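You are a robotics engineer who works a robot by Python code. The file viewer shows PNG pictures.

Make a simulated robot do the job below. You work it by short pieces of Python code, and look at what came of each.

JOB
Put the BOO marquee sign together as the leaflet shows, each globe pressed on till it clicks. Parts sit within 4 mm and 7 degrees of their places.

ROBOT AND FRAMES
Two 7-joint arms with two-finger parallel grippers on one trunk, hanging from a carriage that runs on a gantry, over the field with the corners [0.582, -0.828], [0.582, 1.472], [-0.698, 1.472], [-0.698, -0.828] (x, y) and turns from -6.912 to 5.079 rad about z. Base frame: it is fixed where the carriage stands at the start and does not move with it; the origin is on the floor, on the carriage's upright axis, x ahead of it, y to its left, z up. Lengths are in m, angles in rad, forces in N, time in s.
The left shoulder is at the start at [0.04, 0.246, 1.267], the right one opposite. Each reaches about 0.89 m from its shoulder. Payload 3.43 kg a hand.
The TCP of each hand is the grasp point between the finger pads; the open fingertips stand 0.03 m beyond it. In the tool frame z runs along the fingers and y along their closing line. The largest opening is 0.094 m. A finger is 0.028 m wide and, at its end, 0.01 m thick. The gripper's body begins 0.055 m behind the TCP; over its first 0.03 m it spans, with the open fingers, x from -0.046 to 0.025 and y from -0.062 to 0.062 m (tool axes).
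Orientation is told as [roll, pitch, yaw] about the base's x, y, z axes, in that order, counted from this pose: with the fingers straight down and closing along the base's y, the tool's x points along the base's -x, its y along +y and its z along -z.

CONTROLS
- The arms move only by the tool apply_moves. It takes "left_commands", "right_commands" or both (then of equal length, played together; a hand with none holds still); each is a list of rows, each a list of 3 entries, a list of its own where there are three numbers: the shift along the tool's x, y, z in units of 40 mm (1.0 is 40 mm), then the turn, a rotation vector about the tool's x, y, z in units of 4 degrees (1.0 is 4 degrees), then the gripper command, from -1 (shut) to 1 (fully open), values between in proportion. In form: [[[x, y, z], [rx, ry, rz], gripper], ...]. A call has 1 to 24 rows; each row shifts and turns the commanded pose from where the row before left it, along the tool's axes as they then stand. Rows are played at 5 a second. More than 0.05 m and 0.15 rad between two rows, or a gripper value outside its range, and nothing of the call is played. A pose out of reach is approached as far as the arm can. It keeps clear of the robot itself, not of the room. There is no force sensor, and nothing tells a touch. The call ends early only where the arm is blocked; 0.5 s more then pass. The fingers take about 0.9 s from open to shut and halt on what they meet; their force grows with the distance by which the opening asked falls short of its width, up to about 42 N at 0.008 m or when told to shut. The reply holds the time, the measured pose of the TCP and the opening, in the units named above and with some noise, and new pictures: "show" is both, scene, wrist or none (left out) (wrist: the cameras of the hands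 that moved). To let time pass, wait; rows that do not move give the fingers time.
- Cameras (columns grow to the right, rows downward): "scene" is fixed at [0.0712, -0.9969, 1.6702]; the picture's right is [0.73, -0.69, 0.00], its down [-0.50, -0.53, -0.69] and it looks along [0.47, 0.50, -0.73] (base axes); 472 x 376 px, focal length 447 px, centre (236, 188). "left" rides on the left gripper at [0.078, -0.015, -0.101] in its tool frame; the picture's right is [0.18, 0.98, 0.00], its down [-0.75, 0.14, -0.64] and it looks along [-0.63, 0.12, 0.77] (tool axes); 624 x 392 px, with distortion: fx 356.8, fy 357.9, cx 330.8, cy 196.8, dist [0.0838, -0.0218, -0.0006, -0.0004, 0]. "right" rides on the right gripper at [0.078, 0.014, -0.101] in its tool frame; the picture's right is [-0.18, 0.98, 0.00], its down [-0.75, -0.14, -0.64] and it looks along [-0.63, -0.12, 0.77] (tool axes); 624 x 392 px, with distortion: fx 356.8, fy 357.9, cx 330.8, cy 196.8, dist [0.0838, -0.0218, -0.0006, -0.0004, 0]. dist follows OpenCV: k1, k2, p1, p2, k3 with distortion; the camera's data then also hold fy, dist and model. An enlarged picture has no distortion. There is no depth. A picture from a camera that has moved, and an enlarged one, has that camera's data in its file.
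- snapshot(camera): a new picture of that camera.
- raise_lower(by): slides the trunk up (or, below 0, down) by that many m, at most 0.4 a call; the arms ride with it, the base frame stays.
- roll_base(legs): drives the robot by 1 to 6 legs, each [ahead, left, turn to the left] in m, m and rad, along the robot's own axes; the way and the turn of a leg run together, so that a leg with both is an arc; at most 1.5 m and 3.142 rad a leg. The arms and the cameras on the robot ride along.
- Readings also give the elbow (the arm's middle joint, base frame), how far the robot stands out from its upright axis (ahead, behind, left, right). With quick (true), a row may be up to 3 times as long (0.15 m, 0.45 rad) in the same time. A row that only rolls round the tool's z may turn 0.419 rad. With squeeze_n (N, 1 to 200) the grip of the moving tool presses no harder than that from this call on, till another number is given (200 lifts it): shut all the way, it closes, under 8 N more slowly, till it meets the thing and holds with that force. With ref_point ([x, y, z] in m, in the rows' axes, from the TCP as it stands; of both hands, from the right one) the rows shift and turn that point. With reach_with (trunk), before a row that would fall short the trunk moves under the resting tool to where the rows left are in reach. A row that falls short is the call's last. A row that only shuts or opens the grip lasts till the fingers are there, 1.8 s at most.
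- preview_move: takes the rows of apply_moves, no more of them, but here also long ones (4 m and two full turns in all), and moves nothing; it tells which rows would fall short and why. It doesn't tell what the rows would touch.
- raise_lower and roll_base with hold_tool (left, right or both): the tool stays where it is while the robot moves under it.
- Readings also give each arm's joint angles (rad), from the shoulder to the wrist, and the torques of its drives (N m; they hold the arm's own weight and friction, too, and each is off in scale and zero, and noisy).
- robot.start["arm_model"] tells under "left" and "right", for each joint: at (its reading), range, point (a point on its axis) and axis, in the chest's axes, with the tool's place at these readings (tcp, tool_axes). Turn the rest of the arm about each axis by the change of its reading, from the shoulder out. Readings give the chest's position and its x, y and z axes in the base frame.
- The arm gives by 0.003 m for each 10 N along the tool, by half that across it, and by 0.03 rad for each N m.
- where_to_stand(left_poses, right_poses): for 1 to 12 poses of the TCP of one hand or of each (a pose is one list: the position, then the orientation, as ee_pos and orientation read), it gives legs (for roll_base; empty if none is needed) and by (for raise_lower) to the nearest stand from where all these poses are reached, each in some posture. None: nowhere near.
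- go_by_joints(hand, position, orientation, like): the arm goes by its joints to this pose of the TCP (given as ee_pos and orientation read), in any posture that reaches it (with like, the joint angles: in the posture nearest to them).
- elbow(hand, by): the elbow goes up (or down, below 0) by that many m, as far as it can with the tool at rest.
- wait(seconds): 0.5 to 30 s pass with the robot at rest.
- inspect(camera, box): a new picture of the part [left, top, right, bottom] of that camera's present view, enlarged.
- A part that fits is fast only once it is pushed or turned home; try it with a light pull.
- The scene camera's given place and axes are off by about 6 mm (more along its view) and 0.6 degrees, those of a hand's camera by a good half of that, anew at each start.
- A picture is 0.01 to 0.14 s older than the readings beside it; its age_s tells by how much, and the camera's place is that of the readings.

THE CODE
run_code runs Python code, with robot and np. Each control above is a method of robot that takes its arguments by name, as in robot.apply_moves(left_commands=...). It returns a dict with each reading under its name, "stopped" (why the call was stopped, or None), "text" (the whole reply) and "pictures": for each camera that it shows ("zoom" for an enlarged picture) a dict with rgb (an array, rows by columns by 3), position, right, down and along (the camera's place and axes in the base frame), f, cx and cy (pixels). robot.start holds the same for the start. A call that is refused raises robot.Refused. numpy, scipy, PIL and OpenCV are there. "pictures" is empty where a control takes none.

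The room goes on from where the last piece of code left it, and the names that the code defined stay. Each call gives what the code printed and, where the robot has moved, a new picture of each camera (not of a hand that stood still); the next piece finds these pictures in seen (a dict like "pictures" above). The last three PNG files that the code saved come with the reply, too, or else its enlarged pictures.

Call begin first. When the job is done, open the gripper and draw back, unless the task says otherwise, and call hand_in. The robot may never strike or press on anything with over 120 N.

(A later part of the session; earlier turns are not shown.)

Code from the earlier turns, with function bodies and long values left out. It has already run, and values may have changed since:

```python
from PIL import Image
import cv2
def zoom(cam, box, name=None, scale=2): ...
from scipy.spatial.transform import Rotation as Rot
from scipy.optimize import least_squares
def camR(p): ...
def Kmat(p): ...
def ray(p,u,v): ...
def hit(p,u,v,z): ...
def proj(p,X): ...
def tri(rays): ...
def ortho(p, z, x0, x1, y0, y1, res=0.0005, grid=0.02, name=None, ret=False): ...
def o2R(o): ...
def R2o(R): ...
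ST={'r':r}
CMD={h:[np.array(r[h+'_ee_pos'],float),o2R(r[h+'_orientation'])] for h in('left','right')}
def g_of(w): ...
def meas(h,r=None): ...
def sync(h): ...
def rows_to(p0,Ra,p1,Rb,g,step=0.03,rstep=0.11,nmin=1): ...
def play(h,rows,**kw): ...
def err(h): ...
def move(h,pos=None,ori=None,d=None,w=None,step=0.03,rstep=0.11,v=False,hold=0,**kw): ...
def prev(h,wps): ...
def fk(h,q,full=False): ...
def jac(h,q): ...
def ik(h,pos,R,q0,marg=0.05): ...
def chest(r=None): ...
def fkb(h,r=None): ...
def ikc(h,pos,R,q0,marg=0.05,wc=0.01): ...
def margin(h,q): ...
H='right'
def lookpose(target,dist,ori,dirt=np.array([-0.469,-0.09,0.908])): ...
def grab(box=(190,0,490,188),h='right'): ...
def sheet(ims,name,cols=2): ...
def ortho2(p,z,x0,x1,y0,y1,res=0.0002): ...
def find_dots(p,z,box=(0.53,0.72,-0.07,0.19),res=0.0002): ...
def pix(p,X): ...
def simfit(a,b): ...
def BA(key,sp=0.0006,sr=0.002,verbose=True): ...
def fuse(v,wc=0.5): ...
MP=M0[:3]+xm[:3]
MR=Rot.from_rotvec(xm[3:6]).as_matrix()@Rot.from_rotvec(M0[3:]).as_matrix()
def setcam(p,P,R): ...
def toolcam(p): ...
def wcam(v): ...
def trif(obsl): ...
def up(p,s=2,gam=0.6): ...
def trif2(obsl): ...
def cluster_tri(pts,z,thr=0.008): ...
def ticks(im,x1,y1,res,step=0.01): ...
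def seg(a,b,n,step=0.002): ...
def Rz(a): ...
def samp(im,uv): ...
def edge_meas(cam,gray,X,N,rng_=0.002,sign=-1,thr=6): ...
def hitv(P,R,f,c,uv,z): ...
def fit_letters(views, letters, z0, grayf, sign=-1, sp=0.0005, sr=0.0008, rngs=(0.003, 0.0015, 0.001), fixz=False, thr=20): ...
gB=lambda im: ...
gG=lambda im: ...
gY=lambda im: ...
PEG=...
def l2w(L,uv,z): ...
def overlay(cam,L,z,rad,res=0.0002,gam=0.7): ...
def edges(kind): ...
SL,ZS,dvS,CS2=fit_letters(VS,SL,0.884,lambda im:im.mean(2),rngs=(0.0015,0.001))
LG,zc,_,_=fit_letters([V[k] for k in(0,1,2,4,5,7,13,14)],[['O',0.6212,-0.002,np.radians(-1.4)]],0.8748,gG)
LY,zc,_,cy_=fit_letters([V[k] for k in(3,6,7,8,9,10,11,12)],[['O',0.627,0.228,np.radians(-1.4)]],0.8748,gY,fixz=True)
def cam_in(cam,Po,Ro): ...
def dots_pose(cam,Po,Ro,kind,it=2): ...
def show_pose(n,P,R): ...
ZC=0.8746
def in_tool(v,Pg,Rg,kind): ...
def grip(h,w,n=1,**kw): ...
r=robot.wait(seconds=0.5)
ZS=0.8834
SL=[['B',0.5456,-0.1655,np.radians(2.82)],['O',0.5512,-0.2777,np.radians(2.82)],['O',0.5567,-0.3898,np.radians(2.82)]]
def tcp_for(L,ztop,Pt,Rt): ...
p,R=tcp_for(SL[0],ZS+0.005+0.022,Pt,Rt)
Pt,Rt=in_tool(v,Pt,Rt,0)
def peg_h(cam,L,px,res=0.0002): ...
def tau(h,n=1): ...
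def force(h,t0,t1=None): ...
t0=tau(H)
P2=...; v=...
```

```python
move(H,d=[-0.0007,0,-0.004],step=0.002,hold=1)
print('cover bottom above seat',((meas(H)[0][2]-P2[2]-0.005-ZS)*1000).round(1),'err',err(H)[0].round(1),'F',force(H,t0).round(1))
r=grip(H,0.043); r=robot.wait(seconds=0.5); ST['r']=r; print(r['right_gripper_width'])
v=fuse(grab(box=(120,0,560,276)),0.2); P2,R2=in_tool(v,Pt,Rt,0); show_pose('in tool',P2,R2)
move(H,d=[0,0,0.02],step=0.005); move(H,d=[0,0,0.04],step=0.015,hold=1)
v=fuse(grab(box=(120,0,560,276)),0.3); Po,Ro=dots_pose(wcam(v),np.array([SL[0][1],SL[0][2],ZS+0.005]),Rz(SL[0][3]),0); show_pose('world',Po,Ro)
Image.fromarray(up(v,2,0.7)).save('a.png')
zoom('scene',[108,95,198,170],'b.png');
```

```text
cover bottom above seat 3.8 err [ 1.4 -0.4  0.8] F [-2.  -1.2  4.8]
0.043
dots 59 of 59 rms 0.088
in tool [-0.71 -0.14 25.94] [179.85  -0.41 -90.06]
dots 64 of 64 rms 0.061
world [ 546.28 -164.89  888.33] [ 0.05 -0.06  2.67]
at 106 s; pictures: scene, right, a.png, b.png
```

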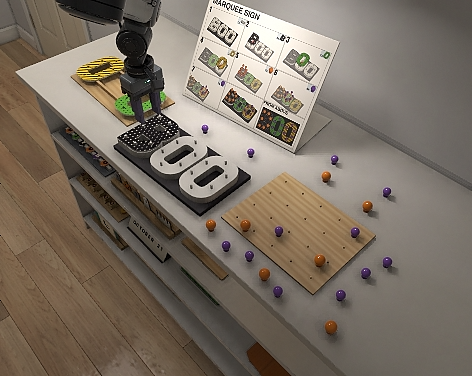

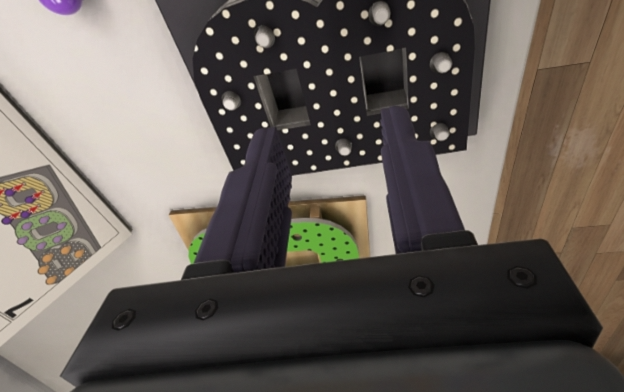

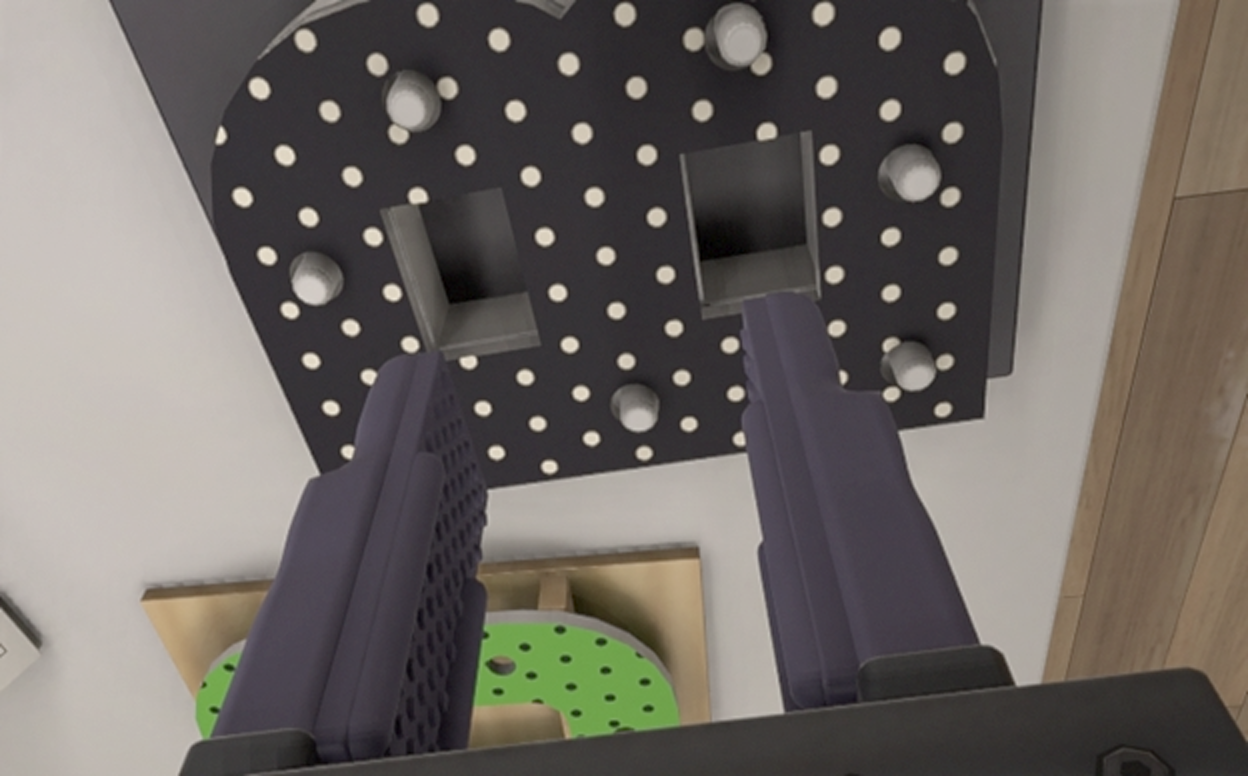

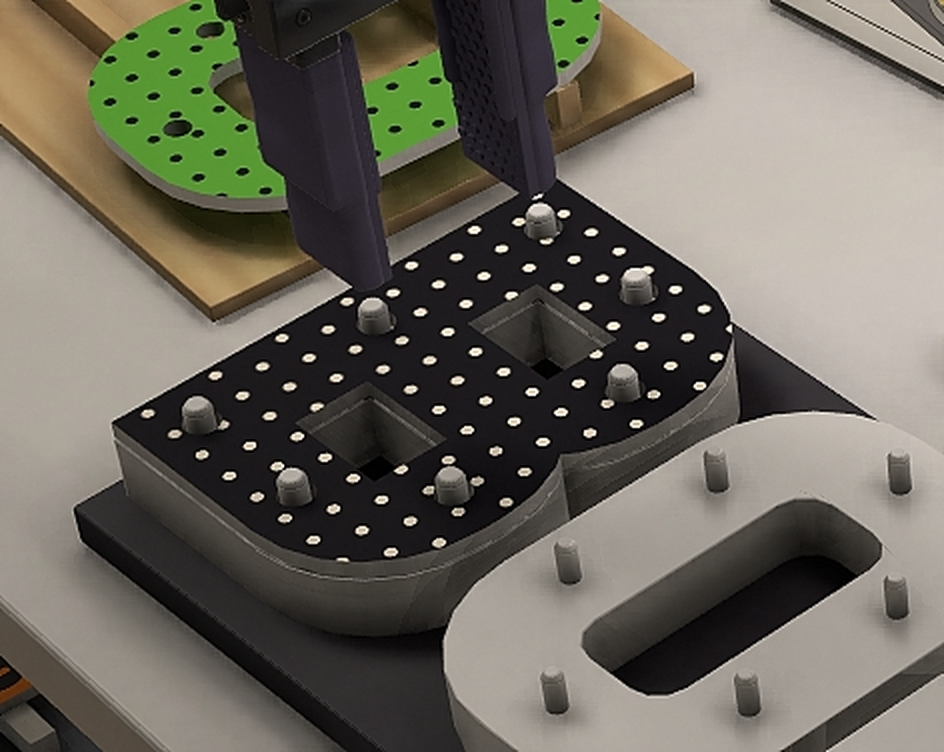

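```python
LGc=LG[0]; oriG=[0,0,np.pi+LGc[3]]
gp=l2w(LGc,[0,-0.03515],ZC)[0]
wp=[([0.56,-0.10,0.99],[0,0,2.4]),(gp+[0,0,0.10],oriG),(gp+[0,0,0.042],oriG)]
print(prev(H,wp+[(gp+[0,0,0.10],oriG),(l2w(SL[1],[0,-0.035],0.97)[0],[0,0,np.pi+SL[1][3]]),(l2w(SL[1],[0,-0.035],0.91)[0],[0,0,np.pi+SL[1][3]])]))
move(H,*wp[0],w=0.046); move(H,*wp[1]); move(H,*wp[2],step=0.015,hold=2,v=True)
BX=(120,0,560,276)
v=fuse(grab(box=(60,0,624,300))); Po,Ro=dots_pose(wcam(v),np.array([LGc[1],LGc[2],ZC]),Rz(LGc[3]),1); show_pose('world',Po,Ro)
P,R=v['fus']; Pt,Rt=R.T@(Po-P),R.T@Ro; show_pose('in tool',Pt,Rt)
```

```text
every row is in reach
right pos [0.6223, -0.0377, 0.9157] ori [-0.002, 0.001, 3.118] err mm [ 1.9  1.1 -0.9] deg [ 0.11 -0.06  0.14] w 0.0459 q [1.379, 0.656, -2.073, 1.662, -0.96, -0.204, -0.571]
dots 49 of 49 rms 0.028
world [620.14  -3.09 874.71] [ 0.04  0.05 -1.49]
in tool [ -2.06 -35.51  41.71] [179.88  -0.13   0.22]
at 111 s; pictures: scene, right, 189_zoom.png
```

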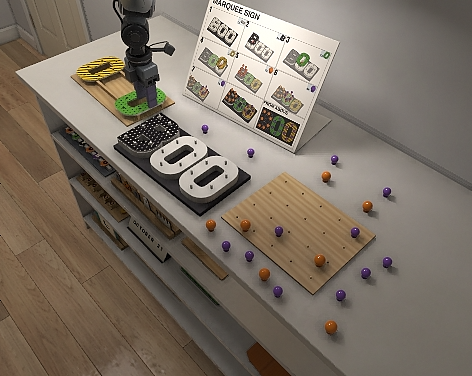

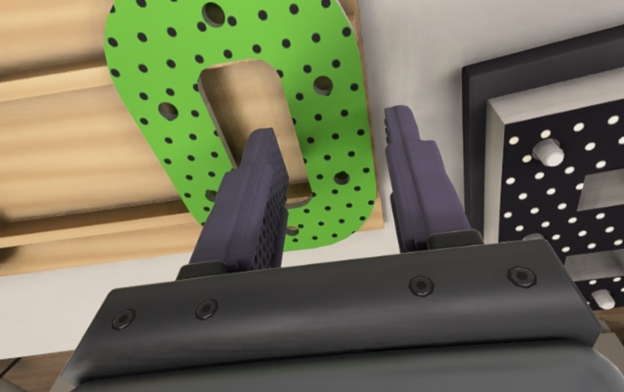

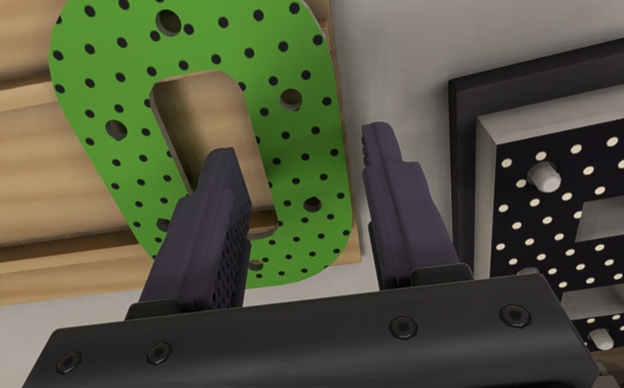

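```python
BX=(60,0,560,276)
goal=np.array([0,-0.03515,0.0237])
def tool_step(dv,step=0.004,**kw): return move(H,d=CMD[H][1]@np.array(dv),step=step,hold=1,**kw)
tool_step(Pt-goal-[0,0,0.006]); v=grab(box=BX); Pt,Rt=in_tool(v,goal+[0,0,0.006],Rt,1); show_pose('in tool',Pt,Rt)
tool_step((Pt-goal)*[.7,.7,1]); v=grab(box=BX); Pt,Rt=in_tool(v,goal,Rt,1); show_pose('in tool',Pt,Rt)
if np.abs(Pt-goal).max()<0.0015:
    r=grip(H,0,squeeze_n=30); r=robot.wait(seconds=0.5); ST['r']=r; print(r['right_gripper_width'])
    v=grab(box=BX); Pt,Rt=in_tool(v,goal,Rt,1); show_pose('in tool',Pt,Rt)
    move(H,d=[0,0,0.012],step=0.003,hold=1,v=True)
    v=grab(box=BX); Pt,Rt=in_tool(v,Pt,Rt,1); show_pose('in tool',Pt,Rt)
Image.fromarray(up(v,1,0.7)).save('a.png')
```

```text
dots 47 of 47 rms 0.033
in tool [ -0.34 -34.58  30.06] [179.92  -0.17   0.21]
dots 47 of 47 rms 0.03
in tool [  1.13 -35.13  23.31] [179.88  -0.12   0.22]
0.0328
dots 44 of 44 rms 0.034
in tool [  1.13 -35.07  23.13] [179.9   -0.14   0.17]
right pos [0.6197, -0.0381, 0.9104] ori [-0.002, 0.001, 3.118] err mm [1.6 0.7 0.2] deg [ 0.11 -0.06  0.14] w 0.0328 q [1.361, 0.654, -2.072, 1.653, -0.951, -0.213, -0.576]
dots 43 of 43 rms 0.036
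in tool [  1.12 -35.08  23.14] [179.9   -0.15   0.16]
at 117 s; pictures: scene, right, a.png
```

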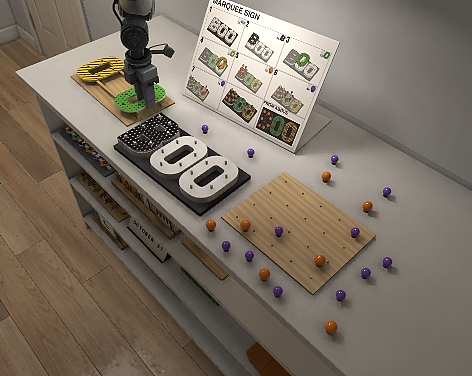

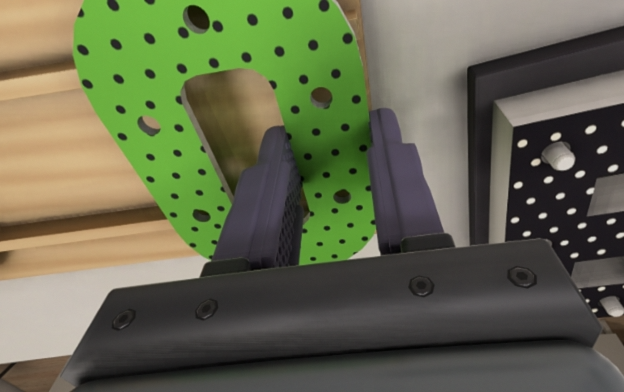

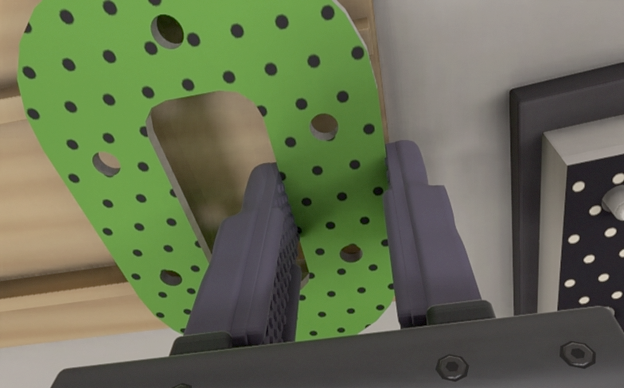

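```python
def fix_by_letters(v,letters,z,grayf=lambda im:im.mean(2),sp=0.0008,sr=0.0008,thr=20):
    P,R=v['fus']; gray=grayf(v['p']['rgb'].astype(float)); x=np.zeros(6)
    def cam(x):
        R2=Rot.from_rotvec(x[3:]).as_matrix()@R; return setcam(v['p'],P+x[:3]+R2@MP,R2@MR)
    for rg_ in(0.0025,0.0012):
        M=[]
        for L in letters:
            E=edges(L[0]); X=l2w(L,E[:,:2],z); N=np.c_[E[:,2:],np.zeros(len(E))]@Rz(L[3]).T
            ok,uv,t=edge_meas(cam(x),gray,X,N,rg_,-1,thr); M.append((X[ok],N[ok],uv[ok]))
        X,N,uv=[np.concatenate([m[i] for m in M]) for i in range(3)]
        def f(x):
            c=cam(x); Y=hitv(c['position'],camR(c),c['f'],np.array([c['cx'],c['cy']]),uv,z); e=((Y-X)*N).sum(1)/0.0002
            return np.r_[np.sign(e)*np.sqrt(np.log1p(e*e)),x[:3]/sp,x[3:]/sr]
        s=least_squares(f,x,x_scale=0.001); x=s.x
    C=np.linalg.inv(s.jac.T@s.jac)
    print('edge pts',len(X),'med',np.median(np.abs(s.fun[:len(X)])*0.2).round(3),'corr mm',(x[:3]*1000).round(2),'sd',(np.sqrt(np.diag(C))[:3]*1000).round(2))
    return P+x[:3],Rot.from_rotvec(x[3:]).as_matrix()@R
move(H,d=[0,0,0.055],step=0.015)
p,R=tcp_for(SL[1],ZS+0.06,Pt,Rt); move(H,p,R,step=0.02)
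p,R=tcp_for(SL[1],ZS+0.005+0.016,Pt,Rt); move(H,p,R,step=0.006,hold=2,v=True)
v=fuse(grab(box=(60,0,624,300)),0.2); Pt,Rt=in_tool(v,Pt,Rt,1); show_pose('in tool',Pt,Rt)
for k in('cmd','meas','pic','fk'): print(k,((v[k][0]-p)*1000).round(1),np.degrees(Rot.from_matrix(v[k][1]@R.T).as_rotvec()).round(2))
Pv,Rv=fix_by_letters(v,[SL[2]],ZS); show_pose('cover in world',Pv+Rv@Pt,Rv@Rt); print(SL[1])
Image.fromarray(up(v,2,0.7)).save('a.png')
zoom('scene',[135,115,225,190],'b.png');
```

```text
right pos [0.5536, -0.3116, 0.9256] ori [0.0, 0.006, -3.09] err mm [ 1.8  1.2 -1.9] deg [-0.09 -0.2  -0.02] w 0.0328 q [1.379, 1.283, -2.105, 1.63, -0.85, -0.096, -1.295]
dots 45 of 45 rms 0.039
in tool [  1.09 -35.07  23.11] [179.89  -0.16   0.11]
cmd [-0. -0. -0.] [-0.  0.  0.]
meas [ 1.8  1.2 -1.9] [-0.09 -0.2  -0.02]
pic [ 2.1 -0.3 -1. ] [-0.03 -0.25 -0.02]
fk [ 1.7  0.7 -1.7] [-0.17 -0.22 -0.04]
edge pts 82 med 0.04 corr mm [-0.09 -0.16 -0.59] sd [0.19 0.09 0.22]
cover in world [ 552.73 -277.53  902.63] [-0.09 -0.21  2.82]
['O', 0.5512, -0.2777, np.float64(0.04921828490624009)]
at 123 s; pictures: scene, right, a.png, b.png
```

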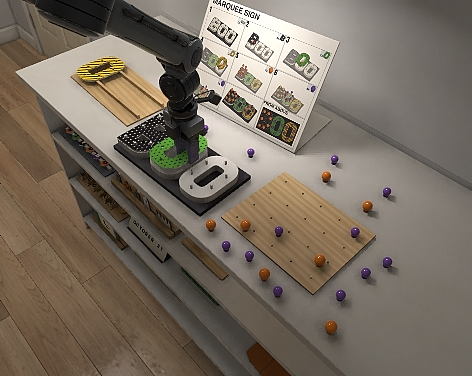

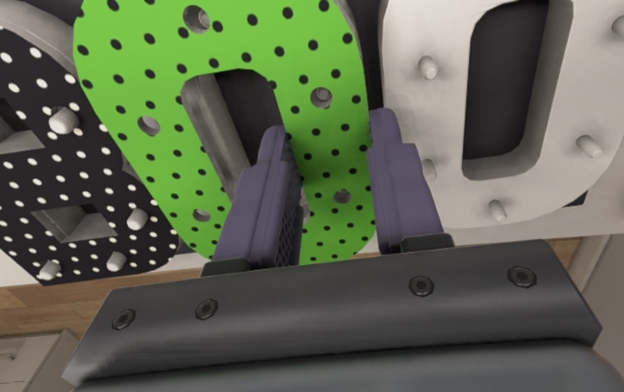

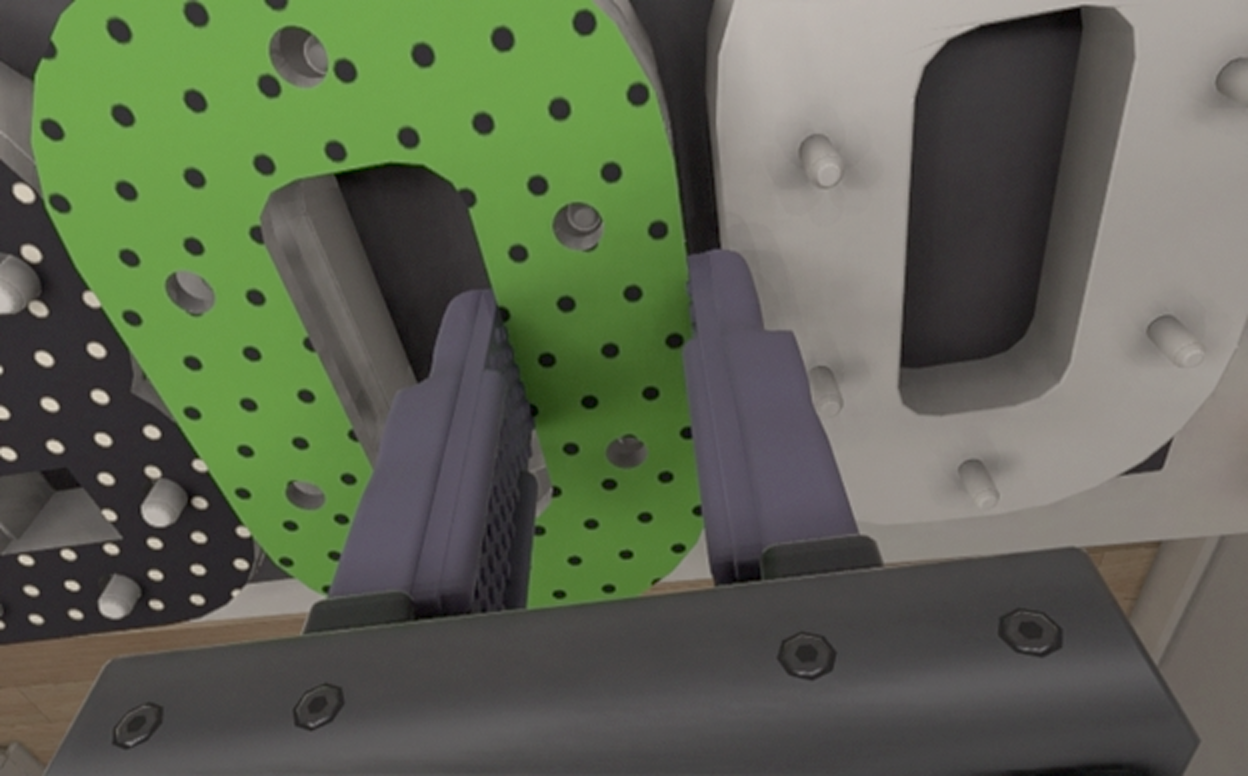

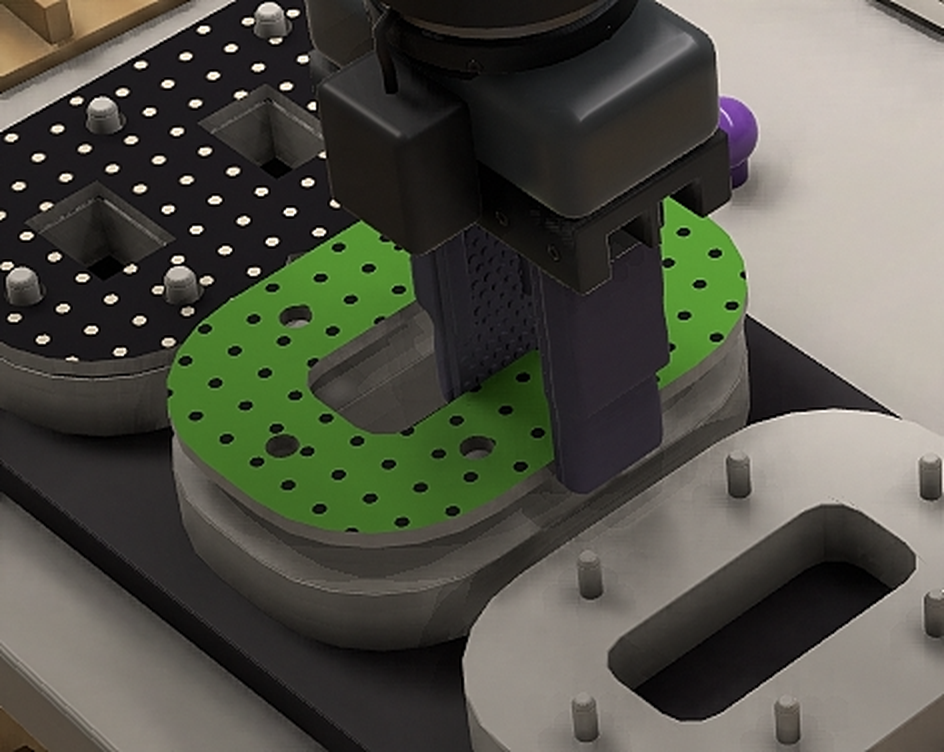

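```python
def cov_err(L,refs,zr,poser,grayf=lambda im:im.mean(2),box=(60,0,624,300)):
    global v
    v=fuse(grab(box=box),0.1); P2,R2=poser(v); Pv,Rv=fix_by_letters(v,refs,zr,grayf)
    e=Pv+Rv@P2-[L[1],L[2],ZS+0.005]; print('   cover err mm',(e*1000).round(2),'rot',np.degrees(Rot.from_matrix(Rv@R2@Rz(L[3]).T).as_rotvec()).round(2),'slip',((P2-Pt)*1000).round(2),'trk',err(H)[0].round(1),'F',force(H,t0).round(1))
    return e,P2,R2
t0=tau(H); poser=lambda v:in_tool(v,Pt,Rt,1)
move(H,d=[-0.0015,-0.0002,-0.001],step=0.002,hold=1)
e,P2,R2=cov_err(SL[1],[SL[2]],ZS,poser)
for k in range(7):
    if abs(P2[2]-Pt[2])>0.0004 or np.abs(Rot.from_matrix(R2@Rt.T).as_rotvec()).max()>0.01 or e[2]<0.0032: break
    dz=min(0.003,e[2]-0.0022) if (np.linalg.norm(e[:2])<0.0009 or e[2]<0.009) else 0
    move(H,d=[-0.6*e[0],-0.6*e[1],-dz],step=0.002,hold=1)
    e,P2,R2=cov_err(SL[1],[SL[2]],ZS,poser)
Image.fromarray(up(v,2,0.7)).save('a.png')
zoom('scene',[135,115,225,190],'b.png');
```

```text
dots 44 of 44 rms 0.037
edge pts 79 med 0.032 corr mm [-0.78  0.43 -0.23] sd [0.2  0.1  0.22]
   cover err mm [-0.42 -0.03 12.62] rot [-0.12 -0.26 -0.02] slip [ 0.    0.01 -0.01] trk [ 0.9  0.4 -2.8] F [-1.   0.1  2.2]
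dots 45 of 45 rms 0.041
edge pts 78 med 0.034 corr mm [-0.85 -0.7  -0.78] sd [0.19 0.1  0.22]
   cover err mm [-0.4  -1.28 10.53] rot [-0.12 -0.28 -0.04] slip [ 0.    0.01 -0.01] trk [ 1.7  0.  -0.7] F [-0.1  0.5 -0.2]
dots 45 of 45 rms 0.042
edge pts 78 med 0.029 corr mm [-0.89 -0.41 -1.02] sd [0.19 0.1  0.22]
   cover err mm [-0.41 -0.75 10.19] rot [-0.14 -0.28 -0.04] slip [-0.    0.   -0.01] trk [ 1.5 -0.6 -0.8] F [0.  0.2 0.1]
dots 44 of 44 rms 0.04
edge pts 82 med 0.031 corr mm [ 0.32 -0.62 -0.65] sd [0.18 0.09 0.21]
   cover err mm [ 0.29 -0.23  7.31] rot [-0.1  -0.29 -0.05] slip [-0.01  0.   -0.  ] trk [ 1.1 -0.1 -1.3] F [-0.7  0.1  1.5]
dots 45 of 45 rms 0.041
edge pts 82 med 0.039 corr mm [ 0.41  0.11 -0.86] sd [0.18 0.09 0.2 ]
   cover err mm [-0.26  0.29  4.57] rot [-0.14 -0.21 -0.05] slip [-0.01  0.   -0.  ] trk [ 1.1 -1.3 -1.4] F [-0.7  0.4  0.8]
dots 45 of 45 rms 0.041
edge pts 88 med 0.084 corr mm [0.74 0.3  0.02] sd [0.1  0.07 0.15]
   cover err mm [0.99 0.48 2.63] rot [-0.14 -0.22 -0.  ] slip [-0.01  0.   -0.  ] trk [ 0.3 -0.3 -1.8] F [-1.6 -0.4  3.9]
at 128 s; pictures: scene, right, a.png, b.png
```

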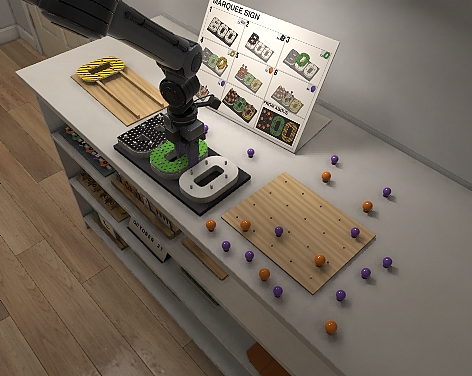

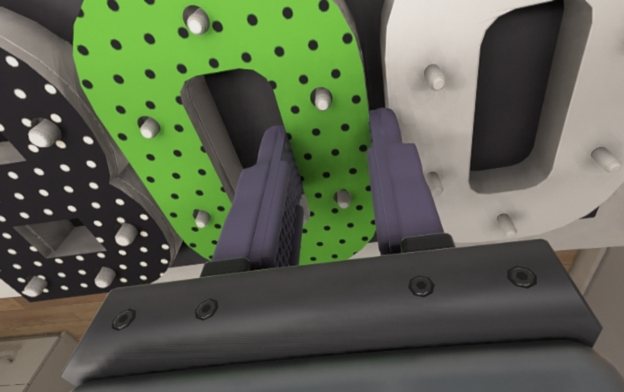

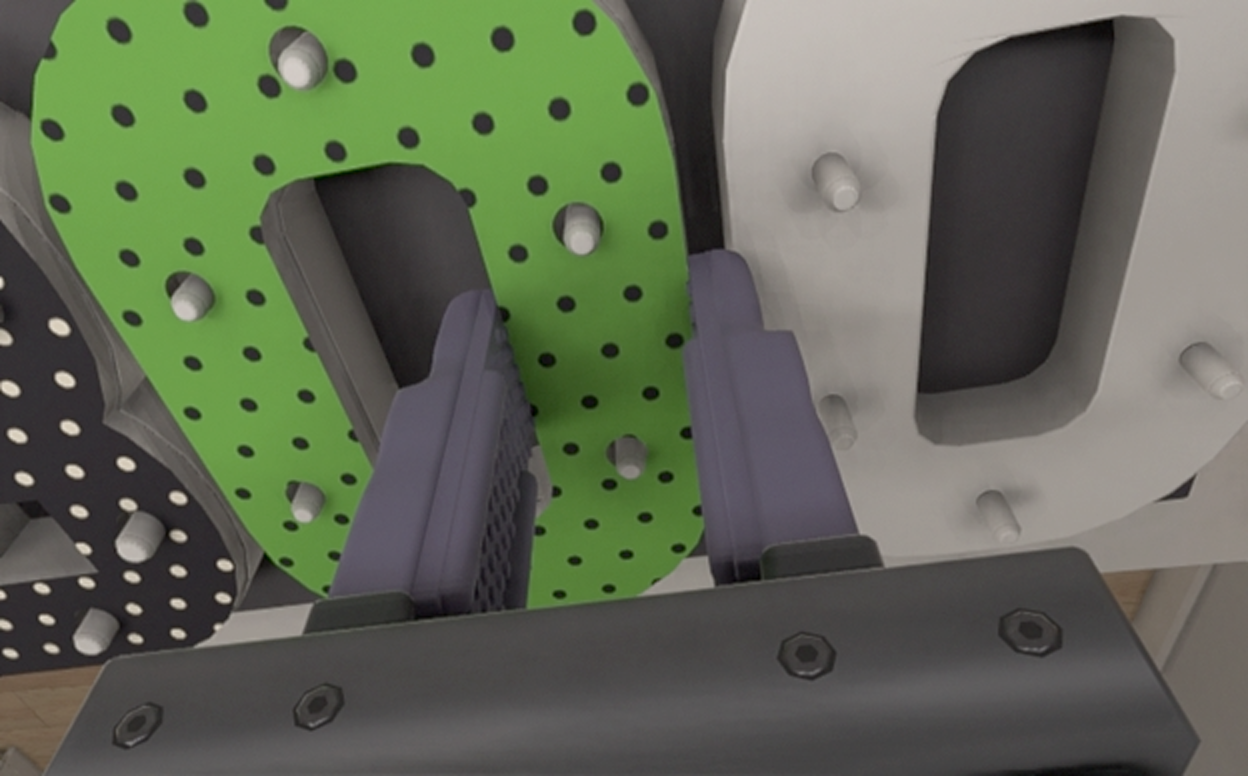

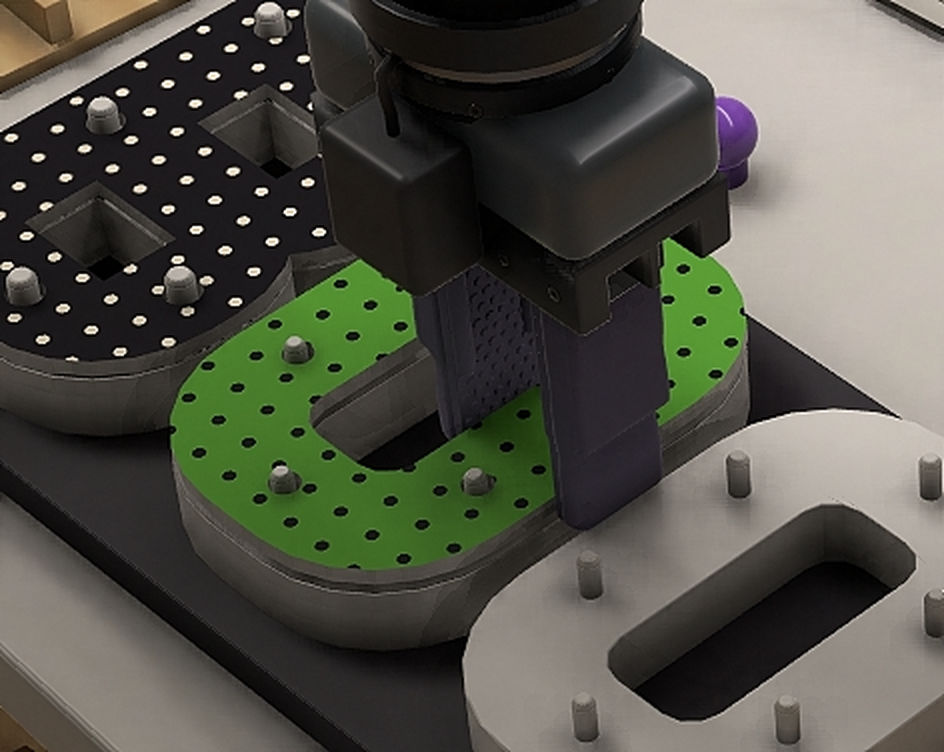

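```python
r=grip(H,0.042); r=robot.wait(seconds=0.5); ST['r']=r
move(H,d=[0,0,0.02],step=0.005); move(H,d=[0,0,0.04],step=0.015,hold=1)
v=fuse(grab(box=(60,0,624,300)),0.1); Pv,Rv=fix_by_letters(v,[SL[2]],ZS); v['fus']=(Pv,Rv)
Po,Ro=dots_pose(wcam(v),np.array([SL[1][1],SL[1][2],ZS+0.005]),Rz(SL[1][3]),1); show_pose('world',Po,Ro)
zoom('scene',[135,115,225,190],'b.png')
LYc=LY[0]; oriY=[0,0,np.pi+LYc[3]]
gp=l2w(LYc,[0,-0.03515],ZC)[0]
wp=[([0.57,-0.15,0.98],[0,0,np.pi]),(gp+[0,0,0.10],oriY),(gp+[0,0,0.045],oriY)]
t=prev(H,wp); print(t)
if t.startswith('every'):
    move(H,*wp[0],w=0.046); move(H,*wp[1],hold=2); vy1=fuse(grab(box=(60,0,560,276)),0.2); move(H,*wp[2],step=0.015,hold=2,v=True); vy2=fuse(grab(box=(60,0,560,276)),0.2)
    LY2,_,_,cy2=fit_letters([vy1,vy2],[LYc],ZC,gY,fixz=True)
    sheet([overlay(cy2[0],LY2[0],ZC,0.0042),overlay(cy2[1],LY2[0],ZC,0.0042),overlay(cy_[-1],LYc,0.8748,0.0042)],'a.png',3)
```

```text
edge pts 126 med 0.107 corr mm [0.77 0.39 0.81] sd [0.15 0.08 0.16]
dots 45 of 45 rms 0.035
world [ 553.19 -276.92  890.23] [-0.02  0.01  2.76]
every row is in reach
right pos [0.6279, 0.193, 0.9194] ori [0.003, 0.001, 3.119] err mm [ 1.5 -0.6 -0.2] deg [-0.17 -0.05  0.24] w 0.0459 q [1.264, 0.075, -1.909, 1.307, -1.143, -0.208, -0.307]
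n 217 med res mm 0.07619438718250615 z 0.8746 grow mm -0.54
O [0.6268 0.2286] -1.47
at 137 s; pictures: scene, right, b.png, a.png
```

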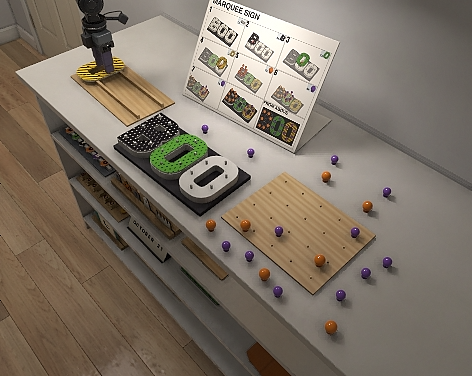

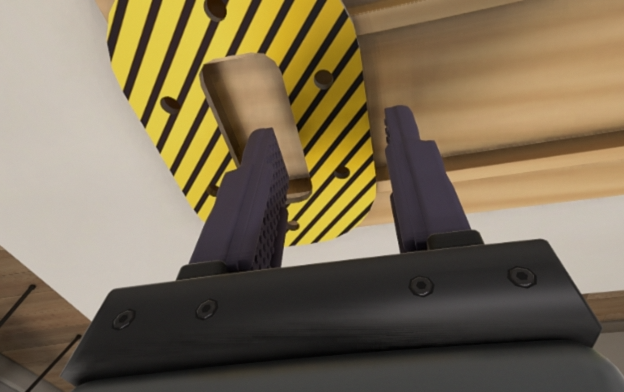

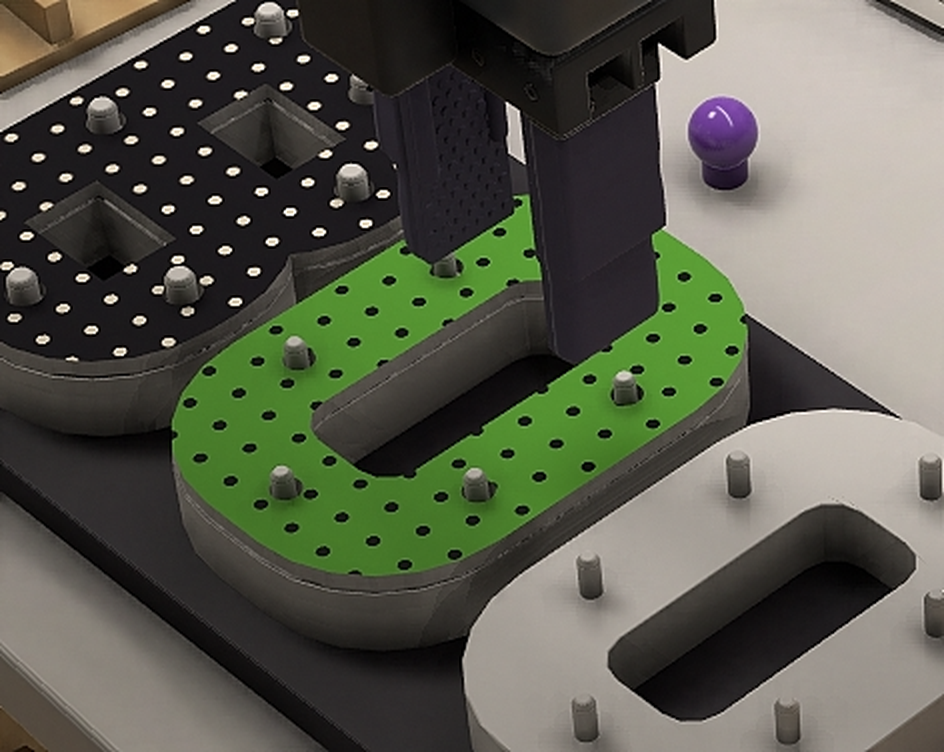

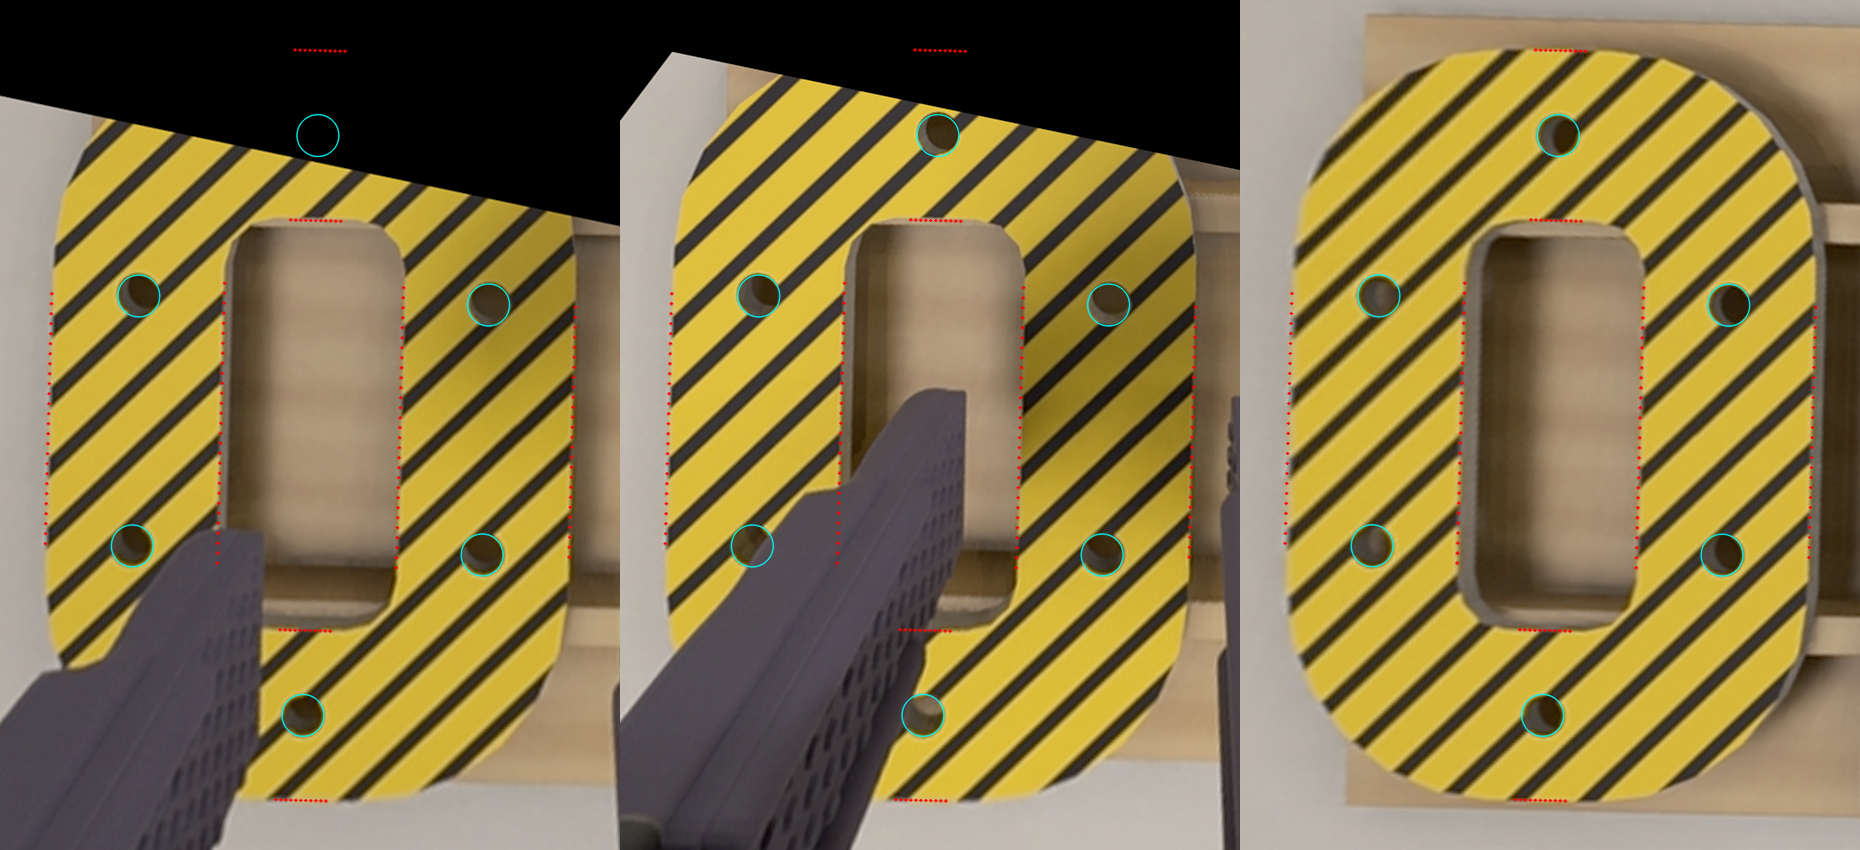

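```python
def make_template(cam,L,z):
    c=cam_in(cam,np.array([L[1],L[2],z]),Rz(L[3])); res=0.0002; bx=(-0.08,0.08,-0.058,0.058)
    g=cv2.GaussianBlur(gY(ortho2(c,0,*bx,res).astype(float)),(0,0),1.5)
    mx=cv2.dilate(g,np.ones((15,15))); m=((g>0.5*mx)&(mx>60)).astype(np.uint8)
    cs,_=cv2.findContours(m,cv2.RETR_LIST,cv2.CHAIN_APPROX_NONE); gy,gx=np.gradient(g); E=[]
    for cn in cs:
        for (cx_,cy_2) in cn[::8,0]:
            n=np.array([gy[cy_2,cx_],gx[cy_2,cx_]]); 
            if np.linalg.norm(n)>8: E.append([bx[1]-cy_2*res,bx[3]-cx_*res,*(n/np.linalg.norm(n))])
    E=np.array(E); X=np.c_[E[:,:2],np.zeros(len(E))]; N=np.c_[E[:,2:],np.zeros(len(E))]
    ok,uv,t=edge_meas(c,gY(cam['rgb'].astype(float)),X,N,0.001,-1,20); E[:,:2]+=t[:,None]*E[:,2:]
    return E[ok]
EY=make_template(cy_[-1],LYc,0.8748); print(len(EY))
def edge_pose(cam,Po,Ro,E,grayf,rngs=(0.003,0.002,0.001,0.0008)):
    gray=grayf(cam['rgb'].astype(float)); X=np.c_[E[:,:2],np.zeros(len(E))]; N=np.c_[E[:,2:],np.zeros(len(E))]
    for rg_ in rngs:
        c=cam_in(cam,Po,Ro); ok,uv,t=edge_meas(c,gray,X,N,rg_,-1,20); uv=uv[ok]
        def f(x):
            c=cam_in(cam,Po+x[:3],Ro@Rot.from_rotvec(x[3:]).as_matrix()); Y=hitv(c['position'],camR(c),c['f'],np.array([c['cx'],c['cy']]),uv,0)
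            e=((Y-X[ok])*N[ok]).sum(1)/(rg_/6); return np.r_[np.sign(e)*np.sqrt(np.log1p(e*e)),x[3:]/0.01]
        s=least_squares(f,np.zeros(6),x_scale=0.001); Po=Po+s.x[:3]; Ro=Ro@Rot.from_rotvec(s.x[3:]).as_matrix()
    print('edges',ok.sum(),'med mm',np.median(np.abs(t[ok])*1000).round(3))
    return Po,Ro
def ytool(v,Pg,Rg): return edge_pose(toolcam(v['p']),np.array(Pg,float),Rg,EY,gY)
P,R=vy2['fus']; Pt,Rt=ytool(vy2,R.T@(np.array([LY2[0][1],LY2[0][2],ZC])-P),R.T@Rz(LY2[0][3])); show_pose('in tool',Pt,Rt)
tool_step(Pt-goal-[0,0,0.006]); v=grab(box=BX); Pt,Rt=ytool(v,goal+[0,0,0.006],Rt); show_pose('in tool',Pt,Rt)
tool_step((Pt-goal)*[.7,.7,1]); v=grab(box=BX); Pt,Rt=ytool(v,goal,Rt); show_pose('in tool',Pt,Rt)
if np.abs(Pt-goal).max()<0.0015:
    r=grip(H,0,squeeze_n=30); r=robot.wait(seconds=0.5); ST['r']=r; print(r['right_gripper_width'])
    v=grab(box=BX); Pt,Rt=ytool(v,Pt,Rt); show_pose('in tool',Pt,Rt)
    move(H,d=[0,0,0.012],step=0.003,hold=1,v=True)
    v=grab(box=BX); Pt,Rt=ytool(v,Pt,Rt); show_pose('in tool',Pt,Rt)
Image.fromarray(overlay(cam_in(toolcam(v['p']),Pt,Rt),['O',0,0,0],0,0.0042)).save('a.png')
```

```text
1033
edges 771 med mm 0.11
in tool [ -0.65 -35.24  44.72] [-179.98   -0.03    0.21]
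edges 780 med mm 0.116
in tool [ -0.25 -35.39  30.14] [-179.96   -0.09    0.16]
edges 759 med mm 0.114
in tool [  0.6  -34.65  23.63] [-179.94   -0.14    0.19]
0.0326
edges 746 med mm 0.143
in tool [ -0.4  -35.25  24.35] [-179.51   -0.36    0.2 ]
right pos [0.6266, 0.1952, 0.9103] ori [0.003, 0.001, 3.119] err mm [1.  1.3 0.2] deg [-0.17 -0.05  0.24] w 0.0326 q [1.246, 0.066, -1.916, 1.285, -1.131, -0.213, -0.321]
edges 743 med mm 0.144
in tool [ -0.36 -35.22  24.34] [-179.5    -0.37    0.2 ]
at 143 s; pictures: scene, right, a.png
```

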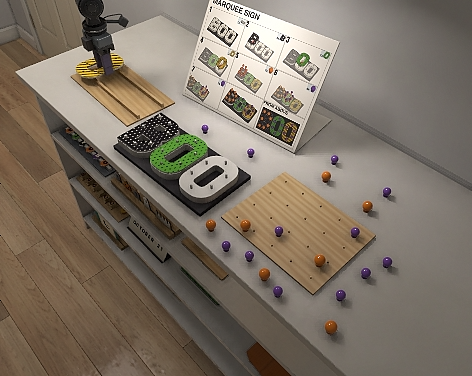

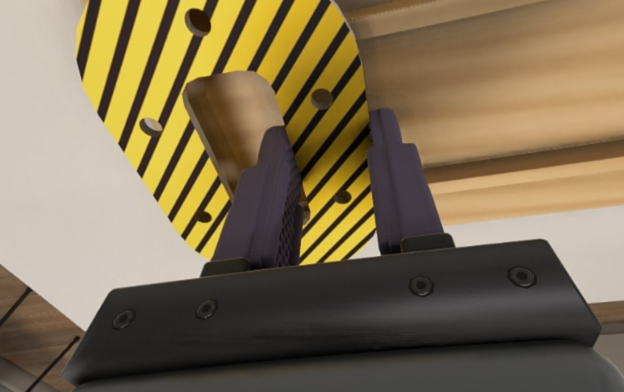

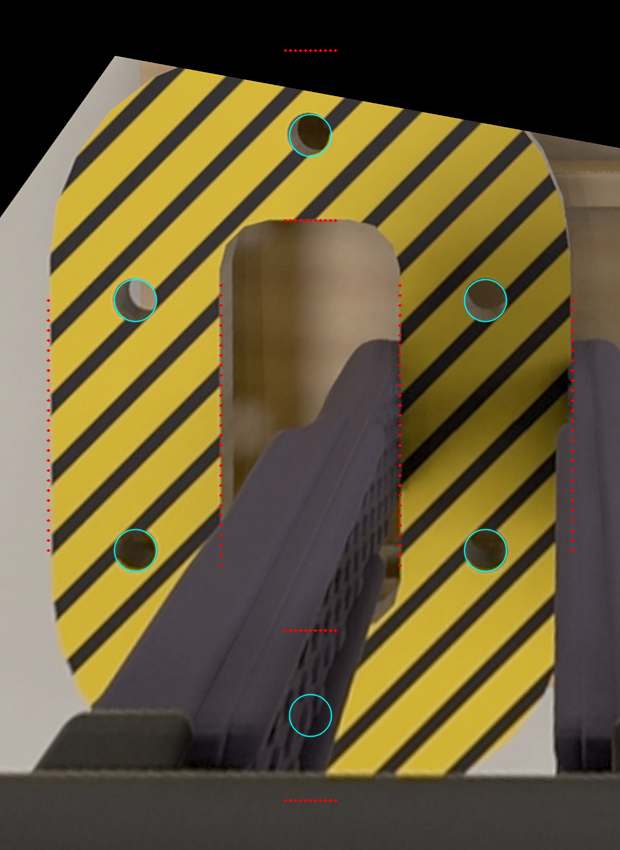

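```python
Pt=np.array([0.0001,-0.03515,0.024]); Rt=Rot.from_euler('xyz',[180.2,-0.25,0.2],degrees=True).as_matrix()
move(H,d=[0,0,0.06],step=0.015)
p,R=tcp_for(SL[2],ZS+0.065,Pt,Rt); print(prev(H,[(p,R2o(R)),(p-[0,0,0.06],R2o(R))])); move(H,p,R,step=0.02,hold=1)
p,R=tcp_for(SL[2],ZS+0.005+0.017,Pt,Rt); move(H,p-[0.001,0,0],R,step=0.006,hold=2,v=True)
v=fuse(grab(box=(0,0,560,300)),0.1); P2,R2=ytool(v,Pt,Rt); show_pose('in tool',P2,R2)
for k in('cmd','meas','pic','fk'): print(k,((v[k][0]-p)*1000).round(1),np.degrees(Rot.from_matrix(v[k][1]@R.T).as_rotvec()).round(2))
Po,Ro=dots_pose(wcam(v),np.array([SL[1][1],SL[1][2],ZS+0.005]),Rz(SL[1][3]),1); show_pose('green world',Po,Ro)
Image.fromarray(up(v,2,0.7)).save('a.png')
zoom('scene',[165,135,255,210],'b.png');
```

```text
every row is in reach
right pos [0.5586, -0.4258, 0.9304] ori [0.006, 0.012, -3.092] err mm [ 1.3 -1.   0.9] deg [-0.12 -0.44 -0.18] w 0.0326 q [1.281, 1.306, -2.0, 1.299, -0.853, 0.098, -1.573]
edges 734 med mm 0.13
in tool [  0.3  -35.14  23.66] [-179.94   -0.04    0.01]
cmd [-1.  0. -0.] [-0.  0. -0.]
meas [ 0.3 -1.   0.9] [-0.12 -0.44 -0.18]
pic [ 0.4 -2.3 -0.7] [ 0.04 -0.35 -0.13]
fk [-0.2 -0.6  0.8] [-0.04 -0.38 -0.08]
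dots 31 of 31 rms 0.024
green world [ 552.57 -278.    888.83] [ 0.05 -0.06  2.73]
at 153 s; pictures: scene, right, a.png, b.png
```

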